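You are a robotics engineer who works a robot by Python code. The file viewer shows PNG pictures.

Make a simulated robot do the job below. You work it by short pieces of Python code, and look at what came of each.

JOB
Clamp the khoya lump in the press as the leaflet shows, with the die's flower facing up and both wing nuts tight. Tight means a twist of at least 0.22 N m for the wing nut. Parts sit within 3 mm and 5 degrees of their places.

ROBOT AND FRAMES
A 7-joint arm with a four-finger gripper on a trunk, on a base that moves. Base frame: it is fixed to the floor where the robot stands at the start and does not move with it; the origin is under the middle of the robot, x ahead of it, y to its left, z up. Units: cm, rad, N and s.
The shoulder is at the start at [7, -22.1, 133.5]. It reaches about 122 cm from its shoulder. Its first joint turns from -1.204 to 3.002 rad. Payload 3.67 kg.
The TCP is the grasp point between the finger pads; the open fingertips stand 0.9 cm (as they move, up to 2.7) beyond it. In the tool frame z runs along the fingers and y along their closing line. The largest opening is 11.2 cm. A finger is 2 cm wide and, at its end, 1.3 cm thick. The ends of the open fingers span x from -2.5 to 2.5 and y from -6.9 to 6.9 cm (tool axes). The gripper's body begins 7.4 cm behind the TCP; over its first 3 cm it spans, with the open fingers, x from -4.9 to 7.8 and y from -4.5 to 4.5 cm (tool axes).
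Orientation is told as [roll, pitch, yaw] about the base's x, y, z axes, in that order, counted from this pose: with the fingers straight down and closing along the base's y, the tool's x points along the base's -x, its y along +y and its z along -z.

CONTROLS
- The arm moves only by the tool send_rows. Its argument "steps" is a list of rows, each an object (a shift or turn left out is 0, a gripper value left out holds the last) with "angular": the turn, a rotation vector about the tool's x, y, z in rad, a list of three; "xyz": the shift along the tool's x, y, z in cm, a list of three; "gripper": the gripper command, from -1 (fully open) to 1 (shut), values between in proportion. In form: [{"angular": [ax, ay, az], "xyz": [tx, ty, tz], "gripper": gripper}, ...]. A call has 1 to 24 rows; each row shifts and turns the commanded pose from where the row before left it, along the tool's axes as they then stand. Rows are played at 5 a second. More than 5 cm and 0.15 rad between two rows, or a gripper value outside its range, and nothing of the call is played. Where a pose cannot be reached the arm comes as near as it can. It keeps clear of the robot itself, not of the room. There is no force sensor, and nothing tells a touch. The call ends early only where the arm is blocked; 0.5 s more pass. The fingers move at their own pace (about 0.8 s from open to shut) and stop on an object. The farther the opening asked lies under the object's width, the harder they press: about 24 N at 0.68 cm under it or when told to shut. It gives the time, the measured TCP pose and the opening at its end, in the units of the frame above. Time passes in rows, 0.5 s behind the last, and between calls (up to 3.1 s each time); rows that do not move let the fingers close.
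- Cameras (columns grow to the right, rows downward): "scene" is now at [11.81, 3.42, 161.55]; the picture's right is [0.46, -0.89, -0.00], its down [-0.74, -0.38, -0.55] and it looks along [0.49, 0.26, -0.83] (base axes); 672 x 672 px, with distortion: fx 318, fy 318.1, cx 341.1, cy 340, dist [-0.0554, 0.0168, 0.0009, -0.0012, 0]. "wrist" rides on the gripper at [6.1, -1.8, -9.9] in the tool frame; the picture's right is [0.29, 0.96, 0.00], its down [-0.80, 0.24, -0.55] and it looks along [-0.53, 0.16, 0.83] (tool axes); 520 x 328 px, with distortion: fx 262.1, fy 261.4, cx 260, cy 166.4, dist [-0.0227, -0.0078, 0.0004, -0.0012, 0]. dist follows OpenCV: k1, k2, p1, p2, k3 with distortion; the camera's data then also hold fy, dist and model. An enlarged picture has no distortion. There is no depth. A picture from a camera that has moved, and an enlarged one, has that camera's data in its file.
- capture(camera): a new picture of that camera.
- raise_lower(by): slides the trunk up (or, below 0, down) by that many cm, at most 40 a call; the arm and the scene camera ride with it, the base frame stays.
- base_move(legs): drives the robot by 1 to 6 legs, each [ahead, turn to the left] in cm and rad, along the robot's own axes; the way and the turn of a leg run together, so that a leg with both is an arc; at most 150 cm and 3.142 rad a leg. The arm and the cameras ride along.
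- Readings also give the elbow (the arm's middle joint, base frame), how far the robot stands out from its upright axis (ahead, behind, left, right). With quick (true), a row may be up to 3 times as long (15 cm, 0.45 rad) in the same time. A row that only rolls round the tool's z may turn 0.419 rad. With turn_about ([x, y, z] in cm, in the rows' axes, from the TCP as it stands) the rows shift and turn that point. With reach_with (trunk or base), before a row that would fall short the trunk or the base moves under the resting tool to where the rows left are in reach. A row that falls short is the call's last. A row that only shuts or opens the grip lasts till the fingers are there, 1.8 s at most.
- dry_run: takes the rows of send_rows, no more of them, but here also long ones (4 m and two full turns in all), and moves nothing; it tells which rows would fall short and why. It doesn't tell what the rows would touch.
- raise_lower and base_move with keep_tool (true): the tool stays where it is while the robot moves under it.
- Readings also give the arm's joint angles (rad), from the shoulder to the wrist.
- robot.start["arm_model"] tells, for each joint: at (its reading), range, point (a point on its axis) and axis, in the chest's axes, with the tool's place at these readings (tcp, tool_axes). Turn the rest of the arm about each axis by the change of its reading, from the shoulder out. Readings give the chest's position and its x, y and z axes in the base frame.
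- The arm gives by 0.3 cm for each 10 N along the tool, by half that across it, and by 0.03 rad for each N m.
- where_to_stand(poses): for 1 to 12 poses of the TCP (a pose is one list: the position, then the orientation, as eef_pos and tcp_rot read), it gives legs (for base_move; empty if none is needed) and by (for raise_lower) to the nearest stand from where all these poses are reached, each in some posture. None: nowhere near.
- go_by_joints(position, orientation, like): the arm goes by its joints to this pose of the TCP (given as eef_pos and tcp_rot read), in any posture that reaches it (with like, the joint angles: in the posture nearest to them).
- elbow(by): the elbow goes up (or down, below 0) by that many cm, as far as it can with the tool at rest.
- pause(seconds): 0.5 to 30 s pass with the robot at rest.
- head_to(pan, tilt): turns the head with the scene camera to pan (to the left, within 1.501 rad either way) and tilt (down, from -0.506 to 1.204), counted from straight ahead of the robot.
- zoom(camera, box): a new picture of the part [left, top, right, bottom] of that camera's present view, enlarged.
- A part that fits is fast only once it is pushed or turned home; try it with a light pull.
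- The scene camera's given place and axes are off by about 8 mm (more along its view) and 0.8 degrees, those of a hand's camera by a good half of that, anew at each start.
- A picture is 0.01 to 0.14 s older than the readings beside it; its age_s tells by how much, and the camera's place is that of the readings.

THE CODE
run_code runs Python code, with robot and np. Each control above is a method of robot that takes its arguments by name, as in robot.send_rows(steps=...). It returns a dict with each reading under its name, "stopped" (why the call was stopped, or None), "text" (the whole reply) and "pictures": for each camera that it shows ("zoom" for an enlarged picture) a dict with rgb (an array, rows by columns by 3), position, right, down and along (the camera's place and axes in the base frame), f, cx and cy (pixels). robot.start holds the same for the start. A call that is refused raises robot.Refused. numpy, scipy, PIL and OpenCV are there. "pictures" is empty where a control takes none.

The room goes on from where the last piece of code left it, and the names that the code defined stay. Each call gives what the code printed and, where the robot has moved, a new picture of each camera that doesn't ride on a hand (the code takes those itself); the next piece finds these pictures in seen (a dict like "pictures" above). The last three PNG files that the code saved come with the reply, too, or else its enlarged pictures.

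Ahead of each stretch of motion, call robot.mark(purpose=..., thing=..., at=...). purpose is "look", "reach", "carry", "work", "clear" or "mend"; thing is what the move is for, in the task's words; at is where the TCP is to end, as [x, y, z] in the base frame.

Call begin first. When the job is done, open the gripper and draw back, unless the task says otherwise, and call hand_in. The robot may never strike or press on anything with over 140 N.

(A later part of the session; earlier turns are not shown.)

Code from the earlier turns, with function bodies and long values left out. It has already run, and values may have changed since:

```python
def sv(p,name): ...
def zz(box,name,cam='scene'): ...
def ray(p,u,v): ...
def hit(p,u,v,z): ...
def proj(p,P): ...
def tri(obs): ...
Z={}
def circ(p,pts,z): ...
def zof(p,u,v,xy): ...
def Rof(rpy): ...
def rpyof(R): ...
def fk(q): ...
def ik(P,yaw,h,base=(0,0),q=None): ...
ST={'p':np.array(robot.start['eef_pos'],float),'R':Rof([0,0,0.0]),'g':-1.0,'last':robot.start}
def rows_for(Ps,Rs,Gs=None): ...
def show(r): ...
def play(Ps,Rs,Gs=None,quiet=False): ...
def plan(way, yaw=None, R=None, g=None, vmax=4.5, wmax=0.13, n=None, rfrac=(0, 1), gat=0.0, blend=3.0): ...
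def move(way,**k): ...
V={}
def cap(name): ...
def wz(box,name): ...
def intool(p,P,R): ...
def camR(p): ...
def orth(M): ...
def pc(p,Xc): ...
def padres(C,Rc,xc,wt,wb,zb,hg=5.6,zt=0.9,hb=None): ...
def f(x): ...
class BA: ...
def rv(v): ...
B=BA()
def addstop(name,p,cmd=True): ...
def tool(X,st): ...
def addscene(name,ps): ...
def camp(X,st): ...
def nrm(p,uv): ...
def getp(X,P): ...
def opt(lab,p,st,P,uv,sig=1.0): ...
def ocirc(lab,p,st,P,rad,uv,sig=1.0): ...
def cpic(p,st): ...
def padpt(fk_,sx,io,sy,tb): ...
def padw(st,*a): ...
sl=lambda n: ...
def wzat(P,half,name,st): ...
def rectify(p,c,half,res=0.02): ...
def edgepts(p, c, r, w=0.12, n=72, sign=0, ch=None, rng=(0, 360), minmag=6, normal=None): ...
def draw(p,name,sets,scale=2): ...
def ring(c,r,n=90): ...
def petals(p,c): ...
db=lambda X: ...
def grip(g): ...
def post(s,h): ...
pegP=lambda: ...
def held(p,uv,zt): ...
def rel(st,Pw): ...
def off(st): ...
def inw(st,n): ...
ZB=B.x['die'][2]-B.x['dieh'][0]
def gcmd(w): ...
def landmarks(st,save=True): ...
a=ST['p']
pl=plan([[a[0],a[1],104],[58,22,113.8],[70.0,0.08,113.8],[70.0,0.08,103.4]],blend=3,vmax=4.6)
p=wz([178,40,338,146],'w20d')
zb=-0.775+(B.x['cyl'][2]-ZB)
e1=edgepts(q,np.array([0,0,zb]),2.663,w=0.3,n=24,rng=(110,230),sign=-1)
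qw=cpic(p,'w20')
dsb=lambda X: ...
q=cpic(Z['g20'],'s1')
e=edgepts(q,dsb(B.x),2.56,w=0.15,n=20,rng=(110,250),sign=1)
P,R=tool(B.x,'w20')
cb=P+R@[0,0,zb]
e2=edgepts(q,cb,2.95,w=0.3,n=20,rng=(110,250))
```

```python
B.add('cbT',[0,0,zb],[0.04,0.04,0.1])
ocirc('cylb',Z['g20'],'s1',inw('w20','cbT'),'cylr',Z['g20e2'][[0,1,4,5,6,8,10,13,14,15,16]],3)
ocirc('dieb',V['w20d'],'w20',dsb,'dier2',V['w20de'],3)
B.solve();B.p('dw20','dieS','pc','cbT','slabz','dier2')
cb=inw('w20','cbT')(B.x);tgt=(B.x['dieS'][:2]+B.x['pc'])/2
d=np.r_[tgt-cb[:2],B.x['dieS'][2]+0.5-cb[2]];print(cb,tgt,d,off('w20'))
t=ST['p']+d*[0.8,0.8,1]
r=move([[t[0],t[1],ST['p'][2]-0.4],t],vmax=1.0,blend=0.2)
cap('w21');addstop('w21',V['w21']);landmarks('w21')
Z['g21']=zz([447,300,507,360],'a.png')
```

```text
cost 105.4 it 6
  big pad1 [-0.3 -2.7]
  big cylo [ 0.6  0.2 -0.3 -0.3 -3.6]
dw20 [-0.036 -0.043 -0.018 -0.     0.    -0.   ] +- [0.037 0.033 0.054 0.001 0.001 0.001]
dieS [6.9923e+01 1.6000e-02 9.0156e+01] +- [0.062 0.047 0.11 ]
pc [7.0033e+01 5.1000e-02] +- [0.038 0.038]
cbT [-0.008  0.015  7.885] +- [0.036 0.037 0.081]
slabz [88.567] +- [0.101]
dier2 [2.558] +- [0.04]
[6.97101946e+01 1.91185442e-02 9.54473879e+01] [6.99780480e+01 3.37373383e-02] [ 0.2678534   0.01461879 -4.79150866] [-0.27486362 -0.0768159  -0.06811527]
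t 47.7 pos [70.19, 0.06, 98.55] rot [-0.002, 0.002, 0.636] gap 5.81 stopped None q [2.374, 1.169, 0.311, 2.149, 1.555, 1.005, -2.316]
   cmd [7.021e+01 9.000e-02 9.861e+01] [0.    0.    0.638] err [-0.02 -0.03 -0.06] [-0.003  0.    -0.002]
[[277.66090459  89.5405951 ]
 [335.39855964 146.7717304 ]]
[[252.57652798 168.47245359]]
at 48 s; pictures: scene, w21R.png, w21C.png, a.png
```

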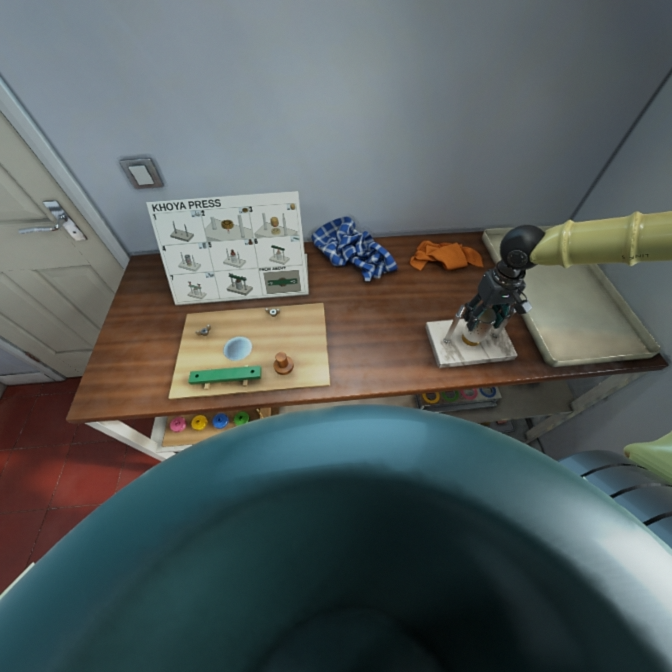

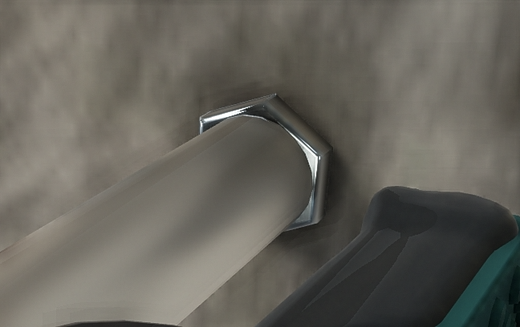

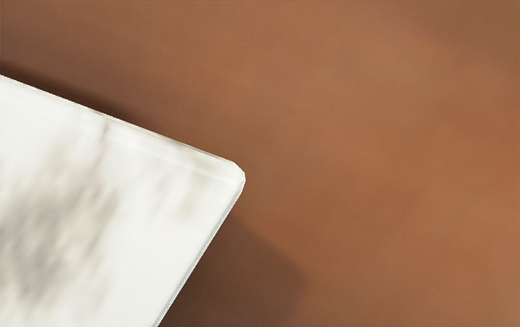

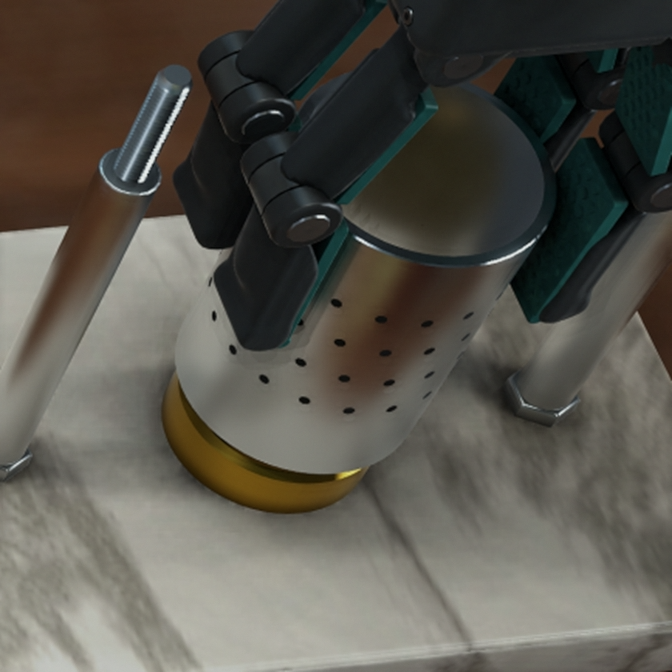

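```python
opt('hx',V['w21R'],'w21','hx1',[275.5,93.5],1.5);opt('hx',V['w21R'],'w21','hx2',[333,150],1.5);opt('NL',V['w21C'],'w21',sl('NL'),[247,170],4)
q=cpic(Z['g21'],'s1');cb=inw('w21','cbT')(B.x)
e2=edgepts(q,cb,2.95,w=0.2,n=16,rng=(110,230));rr=np.array([np.linalg.norm(hit(q,*x,cb[2])-cb) for x in e2]);print(rr.round(2))
ocirc('cylb',Z['g21'],'s1',inw('w21','cbT'),'cylr',e2[np.abs(rr-np.median(rr))<0.08],3)
B.solve();B.p('dw21','dieS','pc','cbT')
cb=inw('w21','cbT')(B.x);tgt=(B.x['dieS'][:2]+B.x['pc'])/2
d=np.r_[tgt-cb[:2],B.x['slabz'][0]-0.08-cb[2]];print(cb,tgt,d,off('w21'))
t=ST['p']+d
r=move([[t[0],t[1],ST['p'][2]-0.15],t],vmax=0.55,blend=0.1)
cap('w22');addstop('w22',V['w22']);landmarks('w22')
Z['g22']=zz([447,300,507,360],'a.png')
```

```text
[2.99 3.01 3.   2.99 3.   3.   2.99 3.   3.   3.01 3.   2.99 3.   2.99
 3.   3.08]
cost 108.5 it 6
  big pad1 [-0.3 -2.7]
  big cylo [ 0.5  0.1 -0.3 -0.4 -3.7]
dw21 [-0.046 -0.007 -0.002 -0.     0.    -0.   ] +- [0.033 0.029 0.045 0.001 0.001 0.001]
dieS [6.9928e+01 1.5000e-02 9.0167e+01] +- [0.061 0.045 0.107]
pc [7.0037e+01 5.0000e-02] +- [0.036 0.035]
cbT [-0.008  0.02   7.891] +- [0.034 0.035 0.078]
[7.01233906e+01 6.51126638e-02 9.06795016e+01] [6.99826208e+01 3.24482674e-02] [-0.14076978 -0.0326644  -2.18192636] [-0.08039207 -0.03659809 -0.03754047]
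t 49.4 pos [70.08, -0.03, 96.4] rot [-0.002, 0.003, 0.633] gap 5.81 stopped None q [2.325, 1.154, 0.312, 2.138, 1.529, 0.963, -2.297]
   cmd [7.007e+01 6.000e-02 9.643e+01] [0.    0.    0.638] err [ 0.01 -0.09 -0.03] [-0.003  0.001 -0.005]
[[279.20144012  81.34716397]
 [344.48094206 143.40076124]]
[[251.1852476  168.90802286]]
at 49 s; pictures: scene, w22R.png, w22C.png, a.png
```

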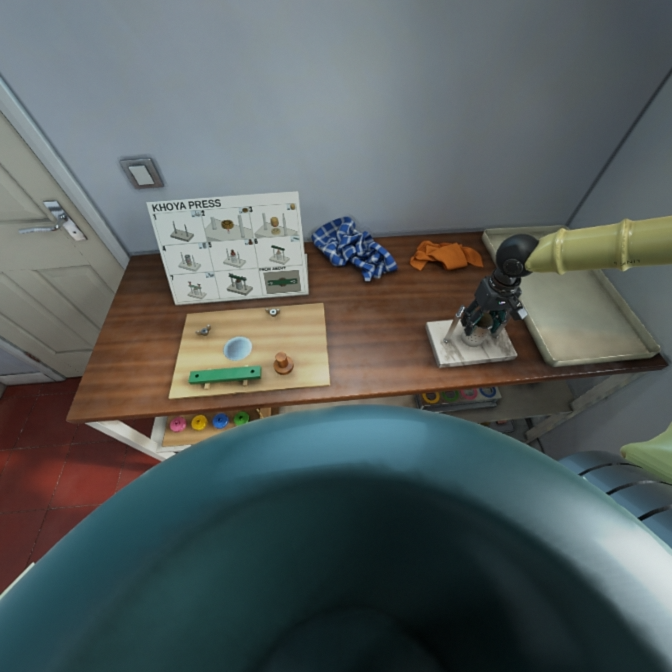

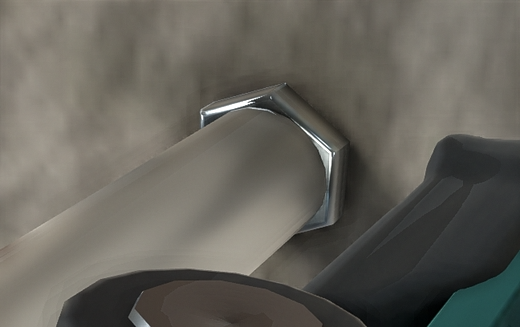

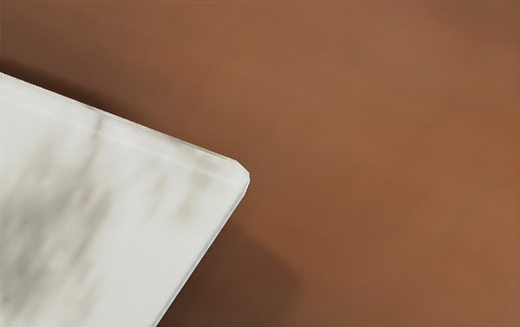

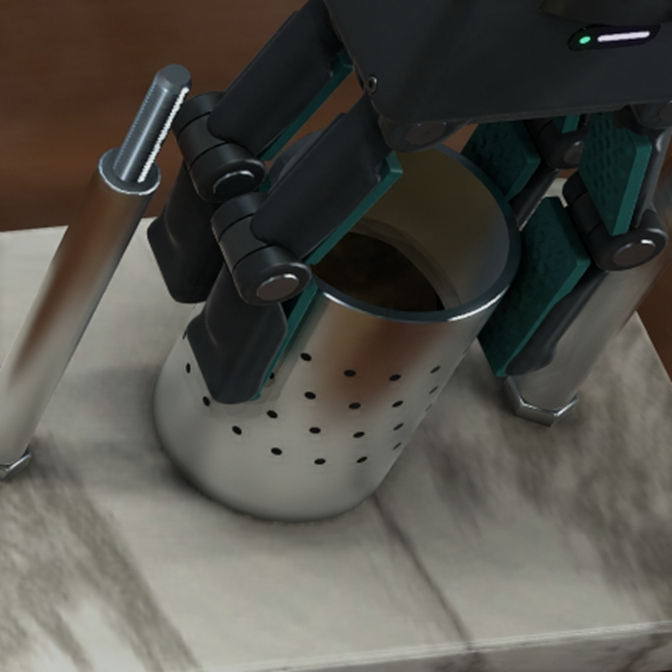

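```python
B.add('plt',[37.4,41.1,92]);B.add('pltr',[1.25]);B.add('pld',[2.58]);B.add('plh',[1.2]);B.add('zb',[ZB])
B.obs.append(('zb',lambda X:(X['zb']-(X['die'][2]-X['dieh']))/0.03))
ocirc('plt',Z['pl'],'s1','plt','pltr',[(238,255),(262,208),(314,186),(358,202),(376,238),(352,287),(300,304),(255,289)],2)
ocirc('plt',V['w10p'],'w10','plt','pltr',[(0,28),(80,60),(140,125),(162,195),(140,240),(100,250),(40,232)],2)
plb=lambda X:np.r_[X['plt'][:2],X['zb']];plm=lambda X:np.r_[X['plt'][:2],X['zb']+X['plh']]
ocirc('plb',Z['pl'],'s1',plb,'pld',[(250,462),(290,487),(340,495),(400,481),(450,443),(478,380)],3)
ocirc('plm',Z['pl'],'s1',plm,'pld',[(209,360),(222,305),(420,256),(455,290),(325,462),(410,436)],3)
B.solve();B.p('plt','pltr','pld','plh','zb')
pt=B.x['plt']
robot.mark(purpose='clear',thing='cylinder',at=[70.1,0.1,109])
r=grip(gcmd(7.0))
cap('w23');addstop('w23',V['w23']);p=wzat(np.r_[B.x['pc'],97.2],100,'w23c','w23')
robot.mark(purpose='reach',thing='plunger',at=[pt[0],pt[1],pt[2]+0.6])
a=ST['p']
pl=plan([[a[0],a[1],109.8],[pt[0]+4,pt[1]-5,106],[pt[0]-0.08,pt[1]-0.05,98]],g=gcmd(5.0),gat=0.4,blend=3,vmax=4.9)
print(len(pl[0]));print(np.array(pl[0]).round(1)[:7])
r=play(*pl)
cap('w24');addstop('w24',V['w24']);p=wzat(pt,60,'w24p','w24')
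Z['cylset']=zz([447,298,507,358],'a.png')
```

```text
cost 117.4 it 6
  big pad1 [-0.3 -2.7]
  big cylo [ 0.5  0.1 -0.2 -0.3 -3.7]
plt [37.178 40.936 92.415] +- [0.043 0.044 0.104]
pltr [1.296] +- [0.009]
pld [2.555] +- [0.022]
plh [1.494] +- [0.088]
zb [86.986] +- [0.105]
t 50.2 pos [70.05, -0.08, 96.29] rot [0.0, 0.002, 0.635] gap 6.95 stopped None q [2.321, 1.152, 0.314, 2.135, 1.529, 0.962, -2.3]
   cmd [7.007e+01 6.000e-02 9.643e+01] [0.    0.    0.638] err [-0.02 -0.14 -0.14] [-0.001  0.002 -0.003]
16
[[7.010e+01 1.000e-01 9.840e+01]
 [7.010e+01 1.000e-01 1.023e+02]
 [7.010e+01 1.000e-01 1.072e+02]
 [6.790e+01 2.800e+00 1.095e+02]
 [6.490e+01 6.500e+00 1.091e+02]
 [6.180e+01 1.030e+01 1.087e+02]
 [5.880e+01 1.410e+01 1.083e+02]]
t 53.9 pos [36.85, 40.74, 97.8] rot [0.002, 0.001, 0.631] gap 4.94 stopped None q [2.0, 0.119, 0.84, 2.047, 1.719, 0.799, -1.405]
   cmd [37.1  40.89 98.  ] [0.    0.    0.638] err [-0.25 -0.15 -0.2 ] [ 0.001  0.002 -0.007]
at 54 s; pictures: scene, w24.png, w24p.png, a.png
```

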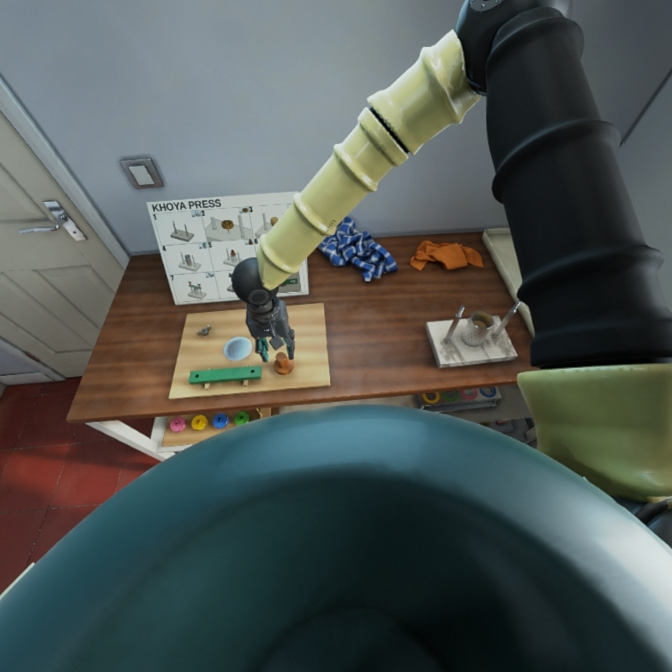

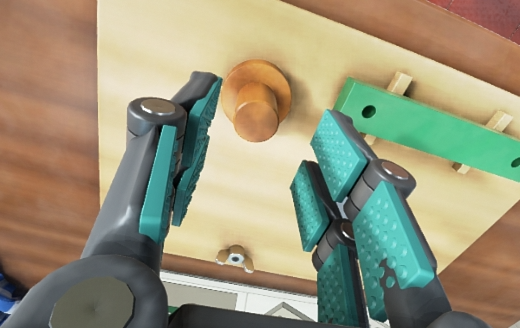

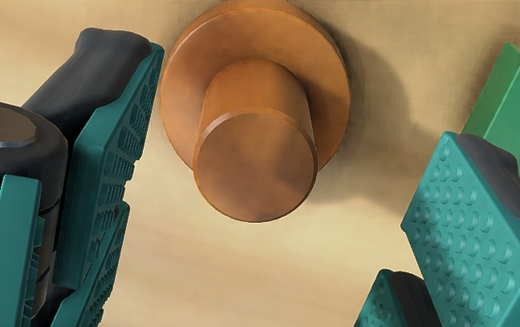

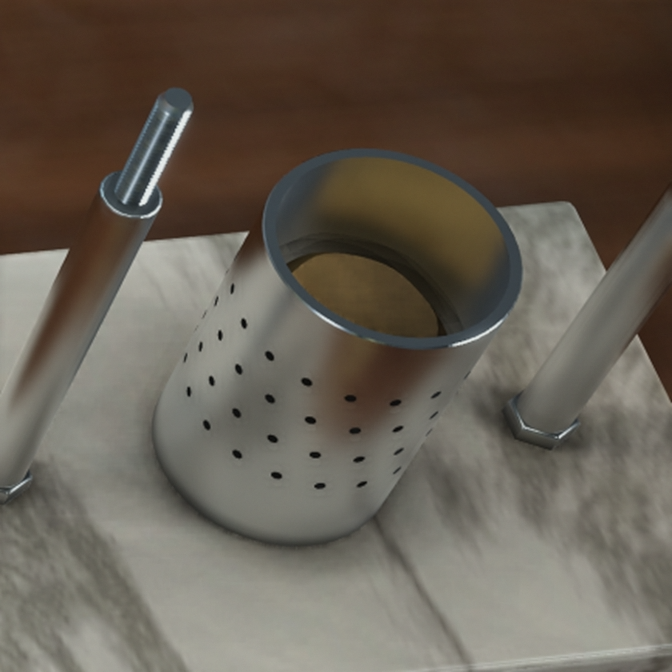

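```python
ocirc('plt',V['w24p'],'w24','plt','pltr',[(197,165),(212,128),(256,111),(297,124),(314,162),(298,203),(256,221),(213,203)],1.5)
B.add('cylS',[70,0,97.2])
q=cpic(Z['cylset'],'s1');e=edgepts(q,B.x['cylS'],2.66,w=0.15,n=24);rr=np.array([np.linalg.norm(hit(q,*x,97.2)-B.x['cylS']) for x in e]);print(rr.round(2))
print(circ(q,e,97.2));Z['cse']=e
q=cpic(V['w23c'],'w23');e3=edgepts(q,B.x['cylS'],2.66,w=0.15,n=24);print(circ(q,e3,97.2),np.array([np.linalg.norm(hit(q,*x,97.2)-B.x['cylS']) for x in e3]).round(2))
wz([325,60,435,150],'w24b1');wz([430,100,520,190],'w24b2');wz([205,235,265,280],'w24nB')
```

```text
[2.67 2.68 2.66 2.66 2.66 2.66 2.65 2.65 2.65 2.66 2.66 2.67 2.66 2.67
 2.67 2.68 2.69 2.69 2.7  2.68 2.69 2.69 2.7 ]
(array([ 7.00106117e+01, -1.84528812e-02]), np.float64(2.671675056743306), np.float64(0.0062795734790093306))
(array([ 7.00141506e+01, -2.83692056e-03]), np.float64(2.6931382218170348), np.float64(0.007874944195013492)) [2.71 2.71 2.7  2.7  2.69 2.69 2.69 2.69 2.68 2.7  2.68 2.68 2.68 2.69
 2.66 2.68 2.69 2.69 2.7  2.7  2.71 2.71 2.72]
at 54 s; pictures: w24b1.png, w24b2.png, w24nB.png
```

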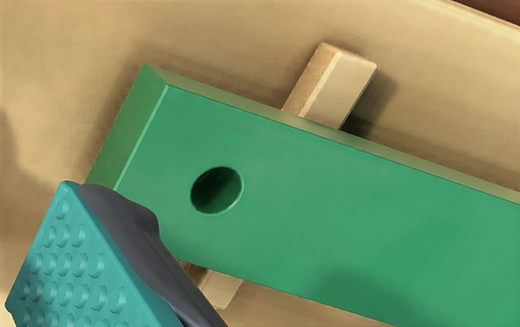

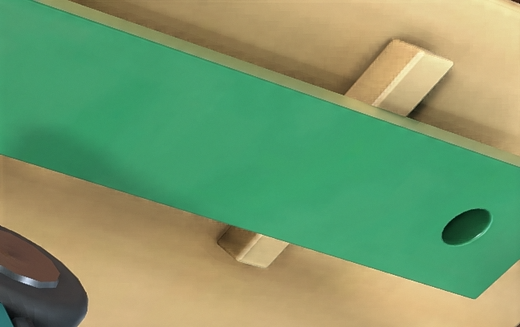

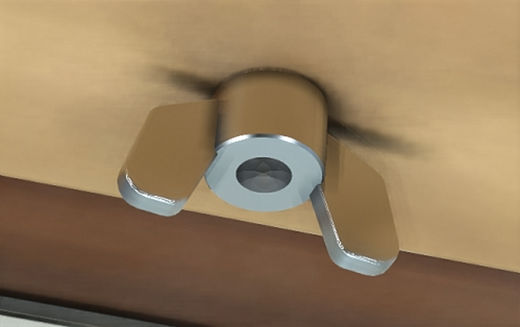

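```python
ocirc('cylS',Z['cylset'],'s1','cylS','cylri',Z['cse'][::2],2);ocirc('cylS',V['w23c'],'w23','cylS','cylri',e3[::2],2)
B.solve();B.p('plt','cylS','dw24','dw23','cylri');print(off('w24'),rel('w24',B.x['plt']))
pt=B.x['plt'];t=np.r_[pt[:2]-off('w24')[:2]*0.7,pt[2]+0.6]
r=move([t],vmax=2.0)
cap('w25');addstop('w25',V['w25']);p=wzat(pt-[0,0,1],75,'w25p','w25')
print(rel('w25',pt))
```

```text
cost 124.9 it 6
  big pad1 [-0.3 -2.7]
  big cylo [ 0.4  0.1 -0.2 -0.3 -3.7]
plt [37.189 40.926 92.429] +- [0.04  0.041 0.102]
cylS [ 6.9970e+01 -2.0000e-02  9.7255e+01] +- [0.064 0.039 0.104]
dw24 [-0.073  0.005 -0.058 -0.     0.     0.   ] +- [0.035 0.04  0.062 0.001 0.001 0.001]
dw23 [-0.016  0.024 -0.014 -0.    -0.    -0.   ] +- [0.054 0.042 0.056 0.001 0.001 0.001]
cylri [2.664] +- [0.007]
[-0.24147732 -0.06017403 -0.1838126 ] [-0.33320892 -0.12504174  5.38630319]
t 55.0 pos [37.38, 41.02, 93.08] rot [0.002, 0.001, 0.631] gap 4.94 stopped None q [1.936, 0.091, 0.794, 2.009, 1.649, 0.761, -1.375]
   cmd [37.36 40.97 93.03] [0.    0.    0.638] err [0.02 0.05 0.05] [ 0.001  0.002 -0.007]
[0.15365083 0.02122767 0.64235377]
at 55 s; pictures: scene, w25.png, w25p.png
```

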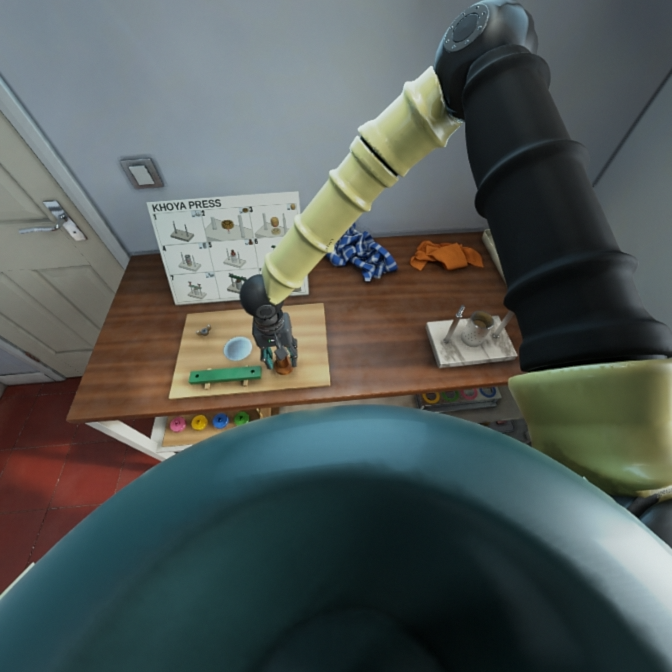

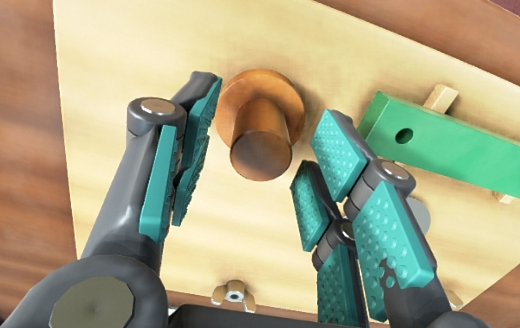

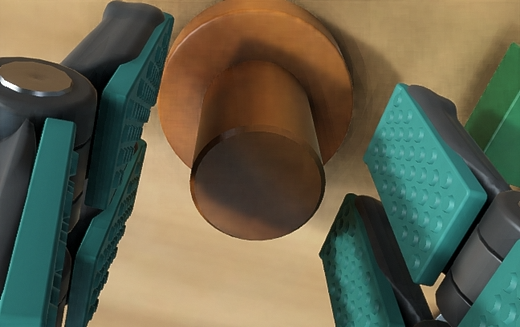

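```python
ocirc('plt',V['w25p'],'w25','plt','pltr',[(192,185),(210,147),(258,132),(303,146),(323,183),(305,222),(258,239),(210,221)],2)
r=grip(gcmd(1.5))
cap('w26');addstop('w26',V['w26']);p=wzat(pt-[0,0,2],75,'w26p','w26')
B.solve();zt=rel('w25',B.x['plt'])[2];print(rel('w25',B.x['plt']),rel('w26',B.x['plt']))
q=cpic(p,'T');hp=B.x['plt'][2]-B.x['zb'][0];print(hp)
draw(p,'w26p.png',[proj(q,ring([0,0,zt],1.296)),proj(q,ring([0,0,zt+hp],2.555)),proj(q,ring([0,0,zt+hp-1.49],2.555))])
```

```text
t 56.4 pos [37.34, 40.98, 93.09] rot [0.003, 0.0, 0.631] gap 2.62 stopped None q [1.936, 0.091, 0.792, 2.011, 1.646, 0.759, -1.37]
   cmd [37.36 40.97 93.03] [0.    0.    0.638] err [-0.02  0.01  0.06] [ 0.002  0.002 -0.007]
cost 128.4 it 6
  big pad1 [-0.3 -2.7]
  big cylo [ 0.4  0.  -0.2 -0.3 -3.7]
[ 0.14485242 -0.02465742  0.62752419] [ 0.11594138 -0.00537481  0.67750913]
5.443230990003499
at 56 s; pictures: scene, w26.png, w26p.png
```

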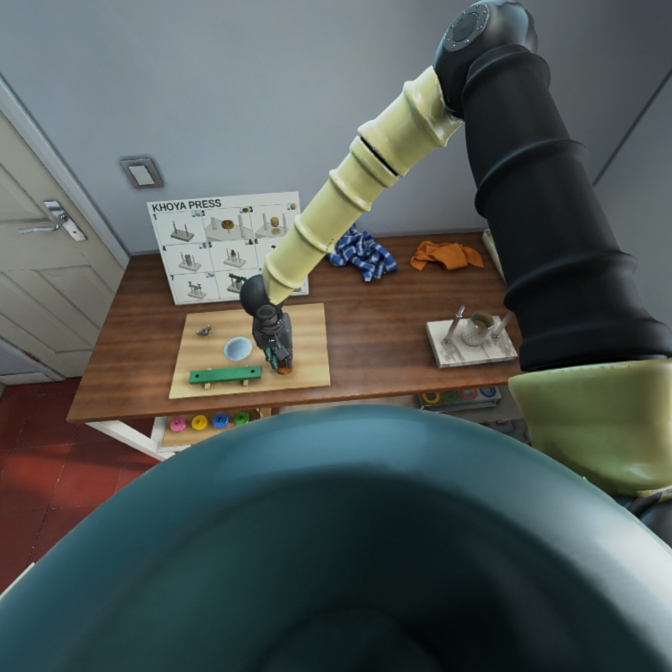

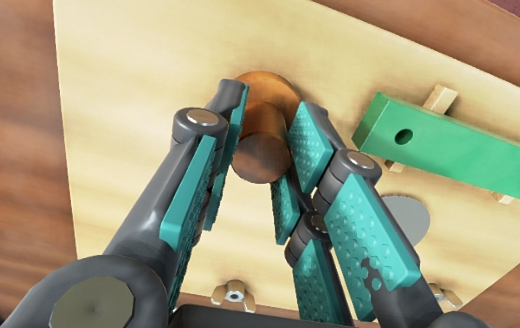

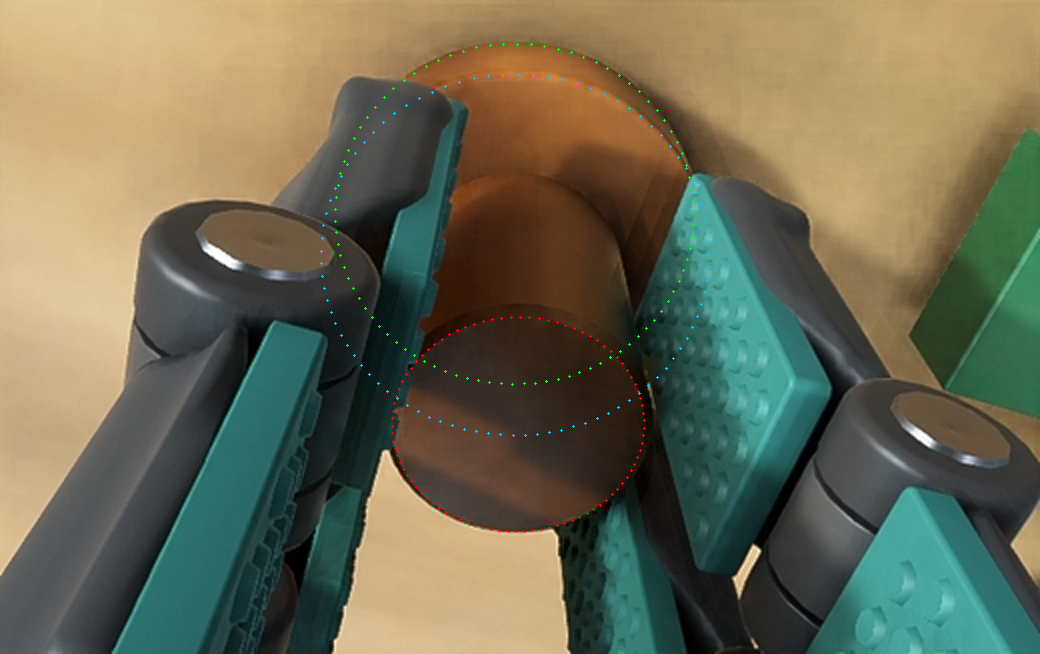

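```python
robot.mark(purpose='carry',thing='plunger',at=[70,0,100.7])
a=ST['p']
pl=plan([[a[0],a[1],101],[57,18,112],[70.03,0.05,112],[70.03,0.05,104.0]],blend=3,vmax=4.6)
Ps,Rs,_=pl;Ps=Ps+[Ps[-1]];Rs=Rs+[Rs[-1]]
print(len(Ps));print(np.array(Ps[-8:]).round(1))
r=play(Ps,Rs)
cap('w27');addstop('w27',V['w27'])
p=wz([190,45,330,135],'w27c')
Z['g27']=zz([455,280,520,345],'a.png')
P,R=tool(B.x,'w27');pb=P+R@[0,0,zt+hp];print(pb)
q=cpic(p,'w27');draw(p,'w27c.png',[proj(q,ring(pb,2.555)),proj(q,ring(B.x['cylS'],2.664)),proj(q,ring(B.x['cylS'],2.95))])
q=cpic(Z['g27'],'s1');draw(q,'a.png',[proj(q,ring(pb,2.555)),proj(q,ring(B.x['cylS'],2.664)),proj(q,ring(pb+[0,0,1.49],2.555))],1.5)
```

```text
18
[[ 61.2  12.2 112. ]
 [ 63.9   8.5 112. ]
 [ 66.6   4.8 112. ]
 [ 69.2   1.2 111.7]
 [ 70.    0.  108. ]
 [ 70.    0.  105.2]
 [ 70.    0.  104. ]
 [ 70.    0.  104. ]]
t 60.4 pos [69.88, -0.12, 103.8] rot [0.003, 0.001, 0.631] gap 2.62 stopped None q [2.492, 1.229, 0.326, 2.178, 1.606, 1.131, -2.346]
   cmd [7.003e+01 5.000e-02 1.040e+02] [0.    0.    0.638] err [-0.15 -0.17 -0.2 ] [ 0.002  0.003 -0.007]
[ 6.99209094e+01 -5.21694337e-02  9.78468688e+01]
at 60 s; pictures: scene, w27.png, w27c.png, a.png
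```

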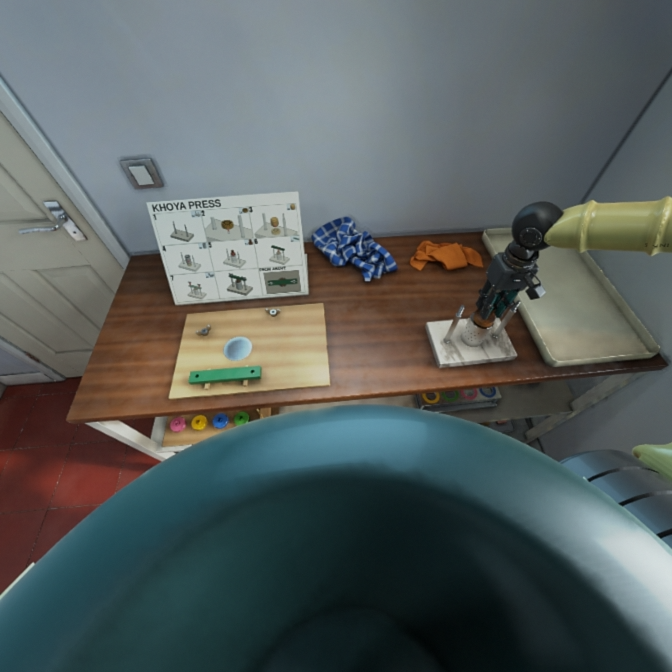

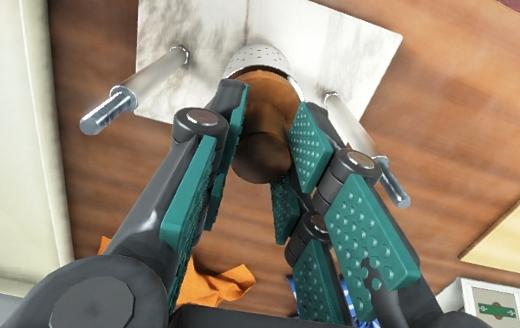

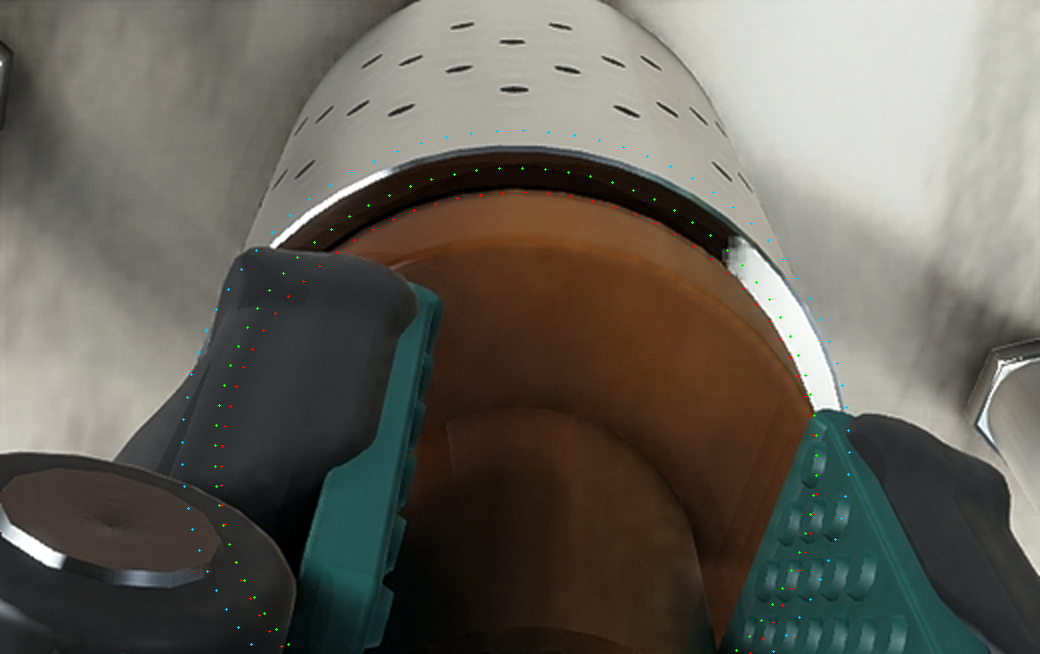

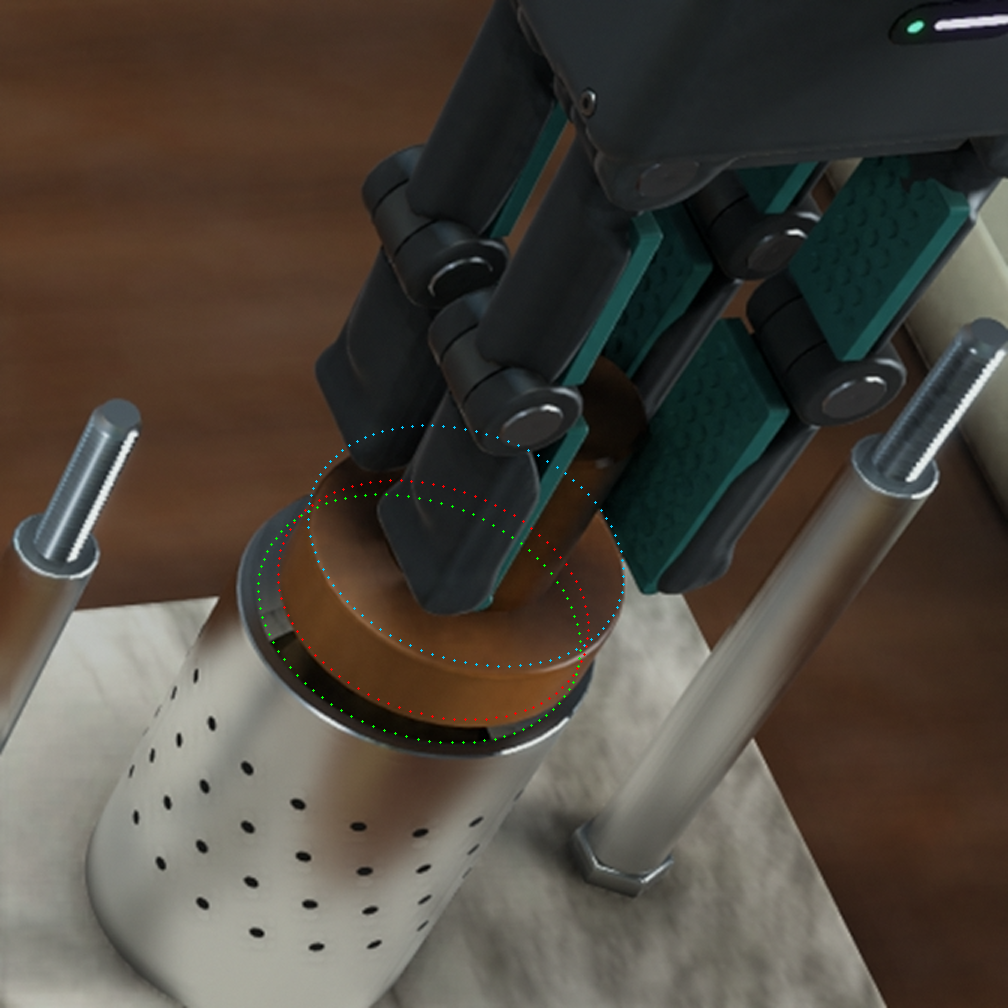

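```python
p=wzat((post(-1,'ht')(B.x)+post(-1,'hs')(B.x))/2,36,'w27TR','w27');print(proj(cpic(p,'w27'),[post(-1,'ht')(B.x),post(-1,'hs')(B.x)]))
p=wzat((post(1,'ht')(B.x)+post(1,'hs')(B.x))/2,36,'w27TL','w27');print(proj(cpic(p,'w27'),[post(1,'ht')(B.x),post(1,'hs')(B.x)]))
p=wzat(post(-1,'hn')(B.x),30,'w27R','w27');print(proj(cpic(p,'w27'),[B.x['hx1'],B.x['hx2']]))
```

```text
[[171.73621677 236.28170748]
 [336.3650047  111.36900739]]
[[322.02006332 256.72215918]
 [203.10806409  86.72316128]]
[[274.60339389 104.99056086]
 [319.27377594 151.18001505]]
at 60 s; pictures: w27TR.png, w27TL.png, w27R.png
```

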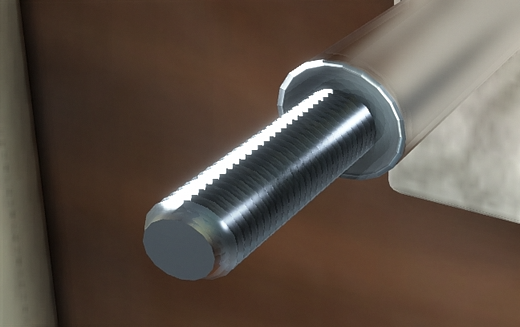

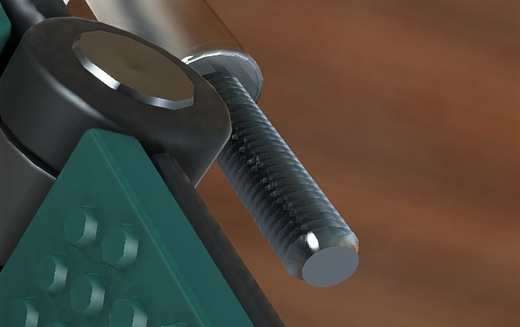

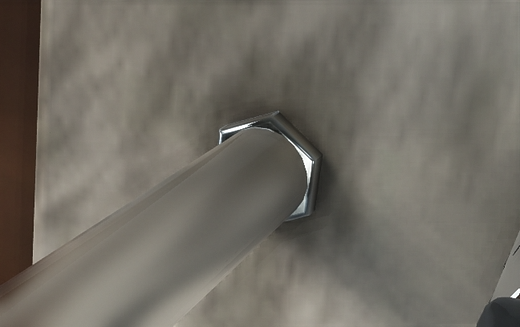

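```python
opt('tipR',V['w27TR'],'w27',post(-1,'ht'),[179,250],1.5);opt('shR',V['w27TR'],'w27',post(-1,'hs'),[342,119],2.5);opt('tipL',V['w27TL'],'w27',post(1,'ht'),[331,266.5],1.5)
opt('hx',V['w27R'],'w27','hx1',[278,111],1.5);opt('hx',V['w27R'],'w27','hx2',[322,157],1.5)
ocirc('cylS',V['w27c'],'w27','cylS','cylr',np.array([(275,240),(380,170),(520,145),(640,170),(740,232),(820,340)])/2,2)
B.add('pbT',[0,0,zt+hp],[0.04,0.04,0.08])
ocirc('plb',Z['g27'],'s1',inw('w27','pbT'),'pld',np.array([(279,585),(320,668),(400,713),(480,727),(540,713)])/1.5,2.5)
B.solve();B.p('dw27','cylS','pbT','pc','pa','ph','hs','ht','wc','wr')
pb=inw('w27','pbT')(B.x);d=np.r_[B.x['cylS'][:2]-pb[:2],96.3-pb[2]];print(pb,d,off('w27'))
t=ST['p']+d*[0.75,0.9,1]
Ps=[np.r_[t[:2],ST['p'][2]-0.05],np.r_[t[:2],ST['p'][2]-0.15]]
r=play(Ps,[ST['R']]*2)
cap('w28');addstop('w28',V['w28'])
p=wz([190,45,330,135],'w28c')
Z['g28']=zz([455,280,520,345],'a.png')
pb=inw('w28','pbT')(B.x);print(pb)
q=cpic(p,'w28');draw(p,'w28c.png',[proj(q,ring(pb,2.555)),proj(q,ring(B.x['cylS'],2.664)),proj(q,ring(B.x['cylS'],2.95))])
q=cpic(Z['g28'],'s1');draw(q,'a.png',[proj(q,ring(pb,2.555)),proj(q,ring(B.x['cylS'],2.664)),proj(q,ring(pb+[0,0,1.49],2.555))],1.5)
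```

```text
cost 136.7 it 5
  big pad1 [-0.3 -2.8]
  big cylo [ 0.3  0.  -0.1 -0.3 -3.8]
dw27 [-0.003 -0.089 -0.052  0.     0.    -0.   ] +- [0.026 0.025 0.034 0.001 0.001 0.001]
cylS [ 7.0037e+01 -2.6000e-02  9.7227e+01] +- [0.038 0.035 0.077]
pbT [6.000e-03 9.000e-03 6.109e+00] +- [0.035 0.035 0.064]
pc [7.0012e+01 6.2000e-02] +- [0.032 0.032]
pa [0.638] +- [0.002]
ph [7.183] +- [0.016]
hs [11.66] +- [0.052]
ht [15.054] +- [0.052]
wc [ 5.891 -1.889 -9.265] +- [0.031 0.018 0.071]
wr [-0.006   0.0053 -0.0016] +- [0.001 0.001 0.001]
[69.9067922  -0.13467676 97.75691855] [ 0.13000368  0.10882345 -1.45691855] [-0.10276799 -0.19837898 -0.13453198]
t 61.2 pos [70.02, -0.05, 103.71] rot [0.003, 0.001, 0.631] gap 2.62 stopped None q [2.484, 1.223, 0.33, 2.175, 1.607, 1.126, -2.346]
   cmd [ 70.13   0.15 103.85] [0.    0.    0.638] err [-0.11 -0.2  -0.14] [ 0.002  0.003 -0.007]
[7.00372935e+01 8.20797694e-02 9.76904502e+01]
at 61 s; pictures: scene, w28.png, w28c.png, a.png
```

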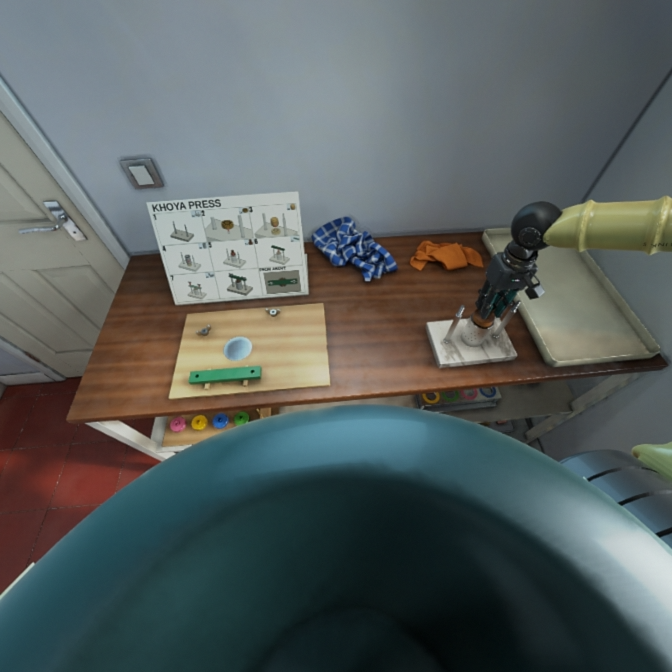

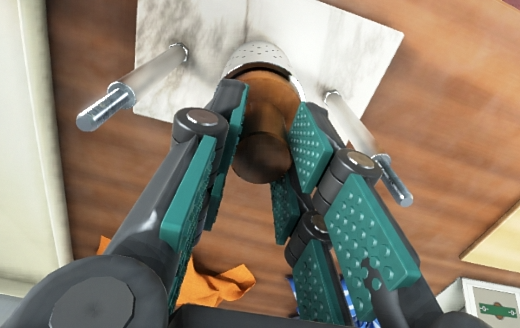

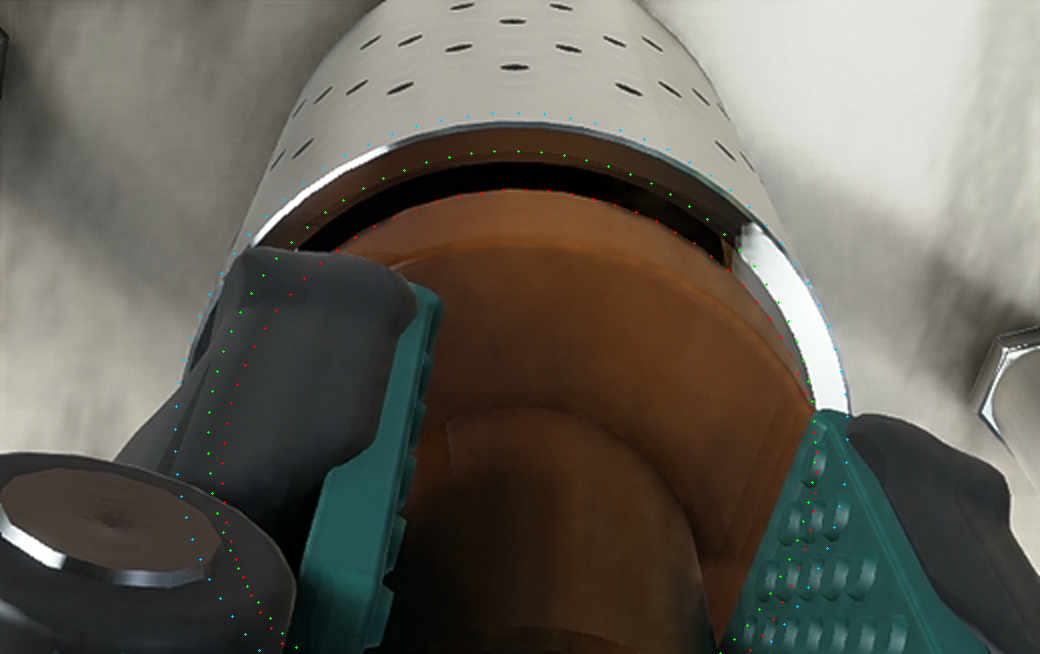

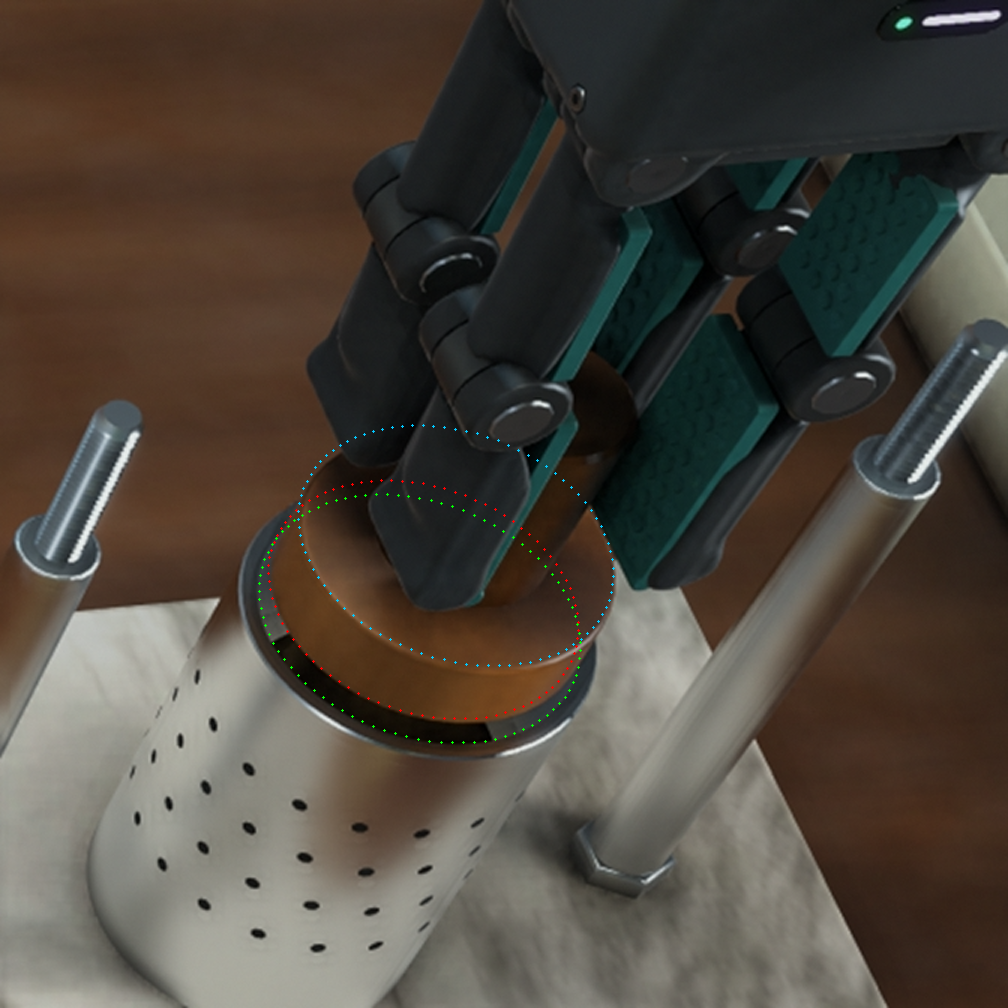

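```python
a=ST['p'];t=a+[-0.02,-0.03,-3.12]
r=move([t],vmax=0.6)
cap('w29');addstop('w29',V['w29'])
Z['g29']=zz([455,280,520,345],'a.png')
pb=inw('w29','pbT')(B.x);print(pb)
p=wz([180,55,340,195],'w29c');q=cpic(p,'T');draw(p,'w29c.png',[proj(q,ring([0,0,zt],1.296)),proj(q,ring([0,0,zt+hp-1.49],2.555))])
```

```text
t 63.1 pos [69.92, 0.16, 100.67] rot [0.002, 0.001, 0.631] gap 2.62 stopped None q [2.414, 1.199, 0.33, 2.162, 1.573, 1.063, -2.325]
   cmd [ 70.11   0.12 100.73] [0.    0.    0.638] err [-0.19  0.04 -0.06] [ 0.001  0.002 -0.007]
[69.93719832  0.14956844 94.60144615]
at 63 s; pictures: scene, w29.png, a.png, w29c.png
```

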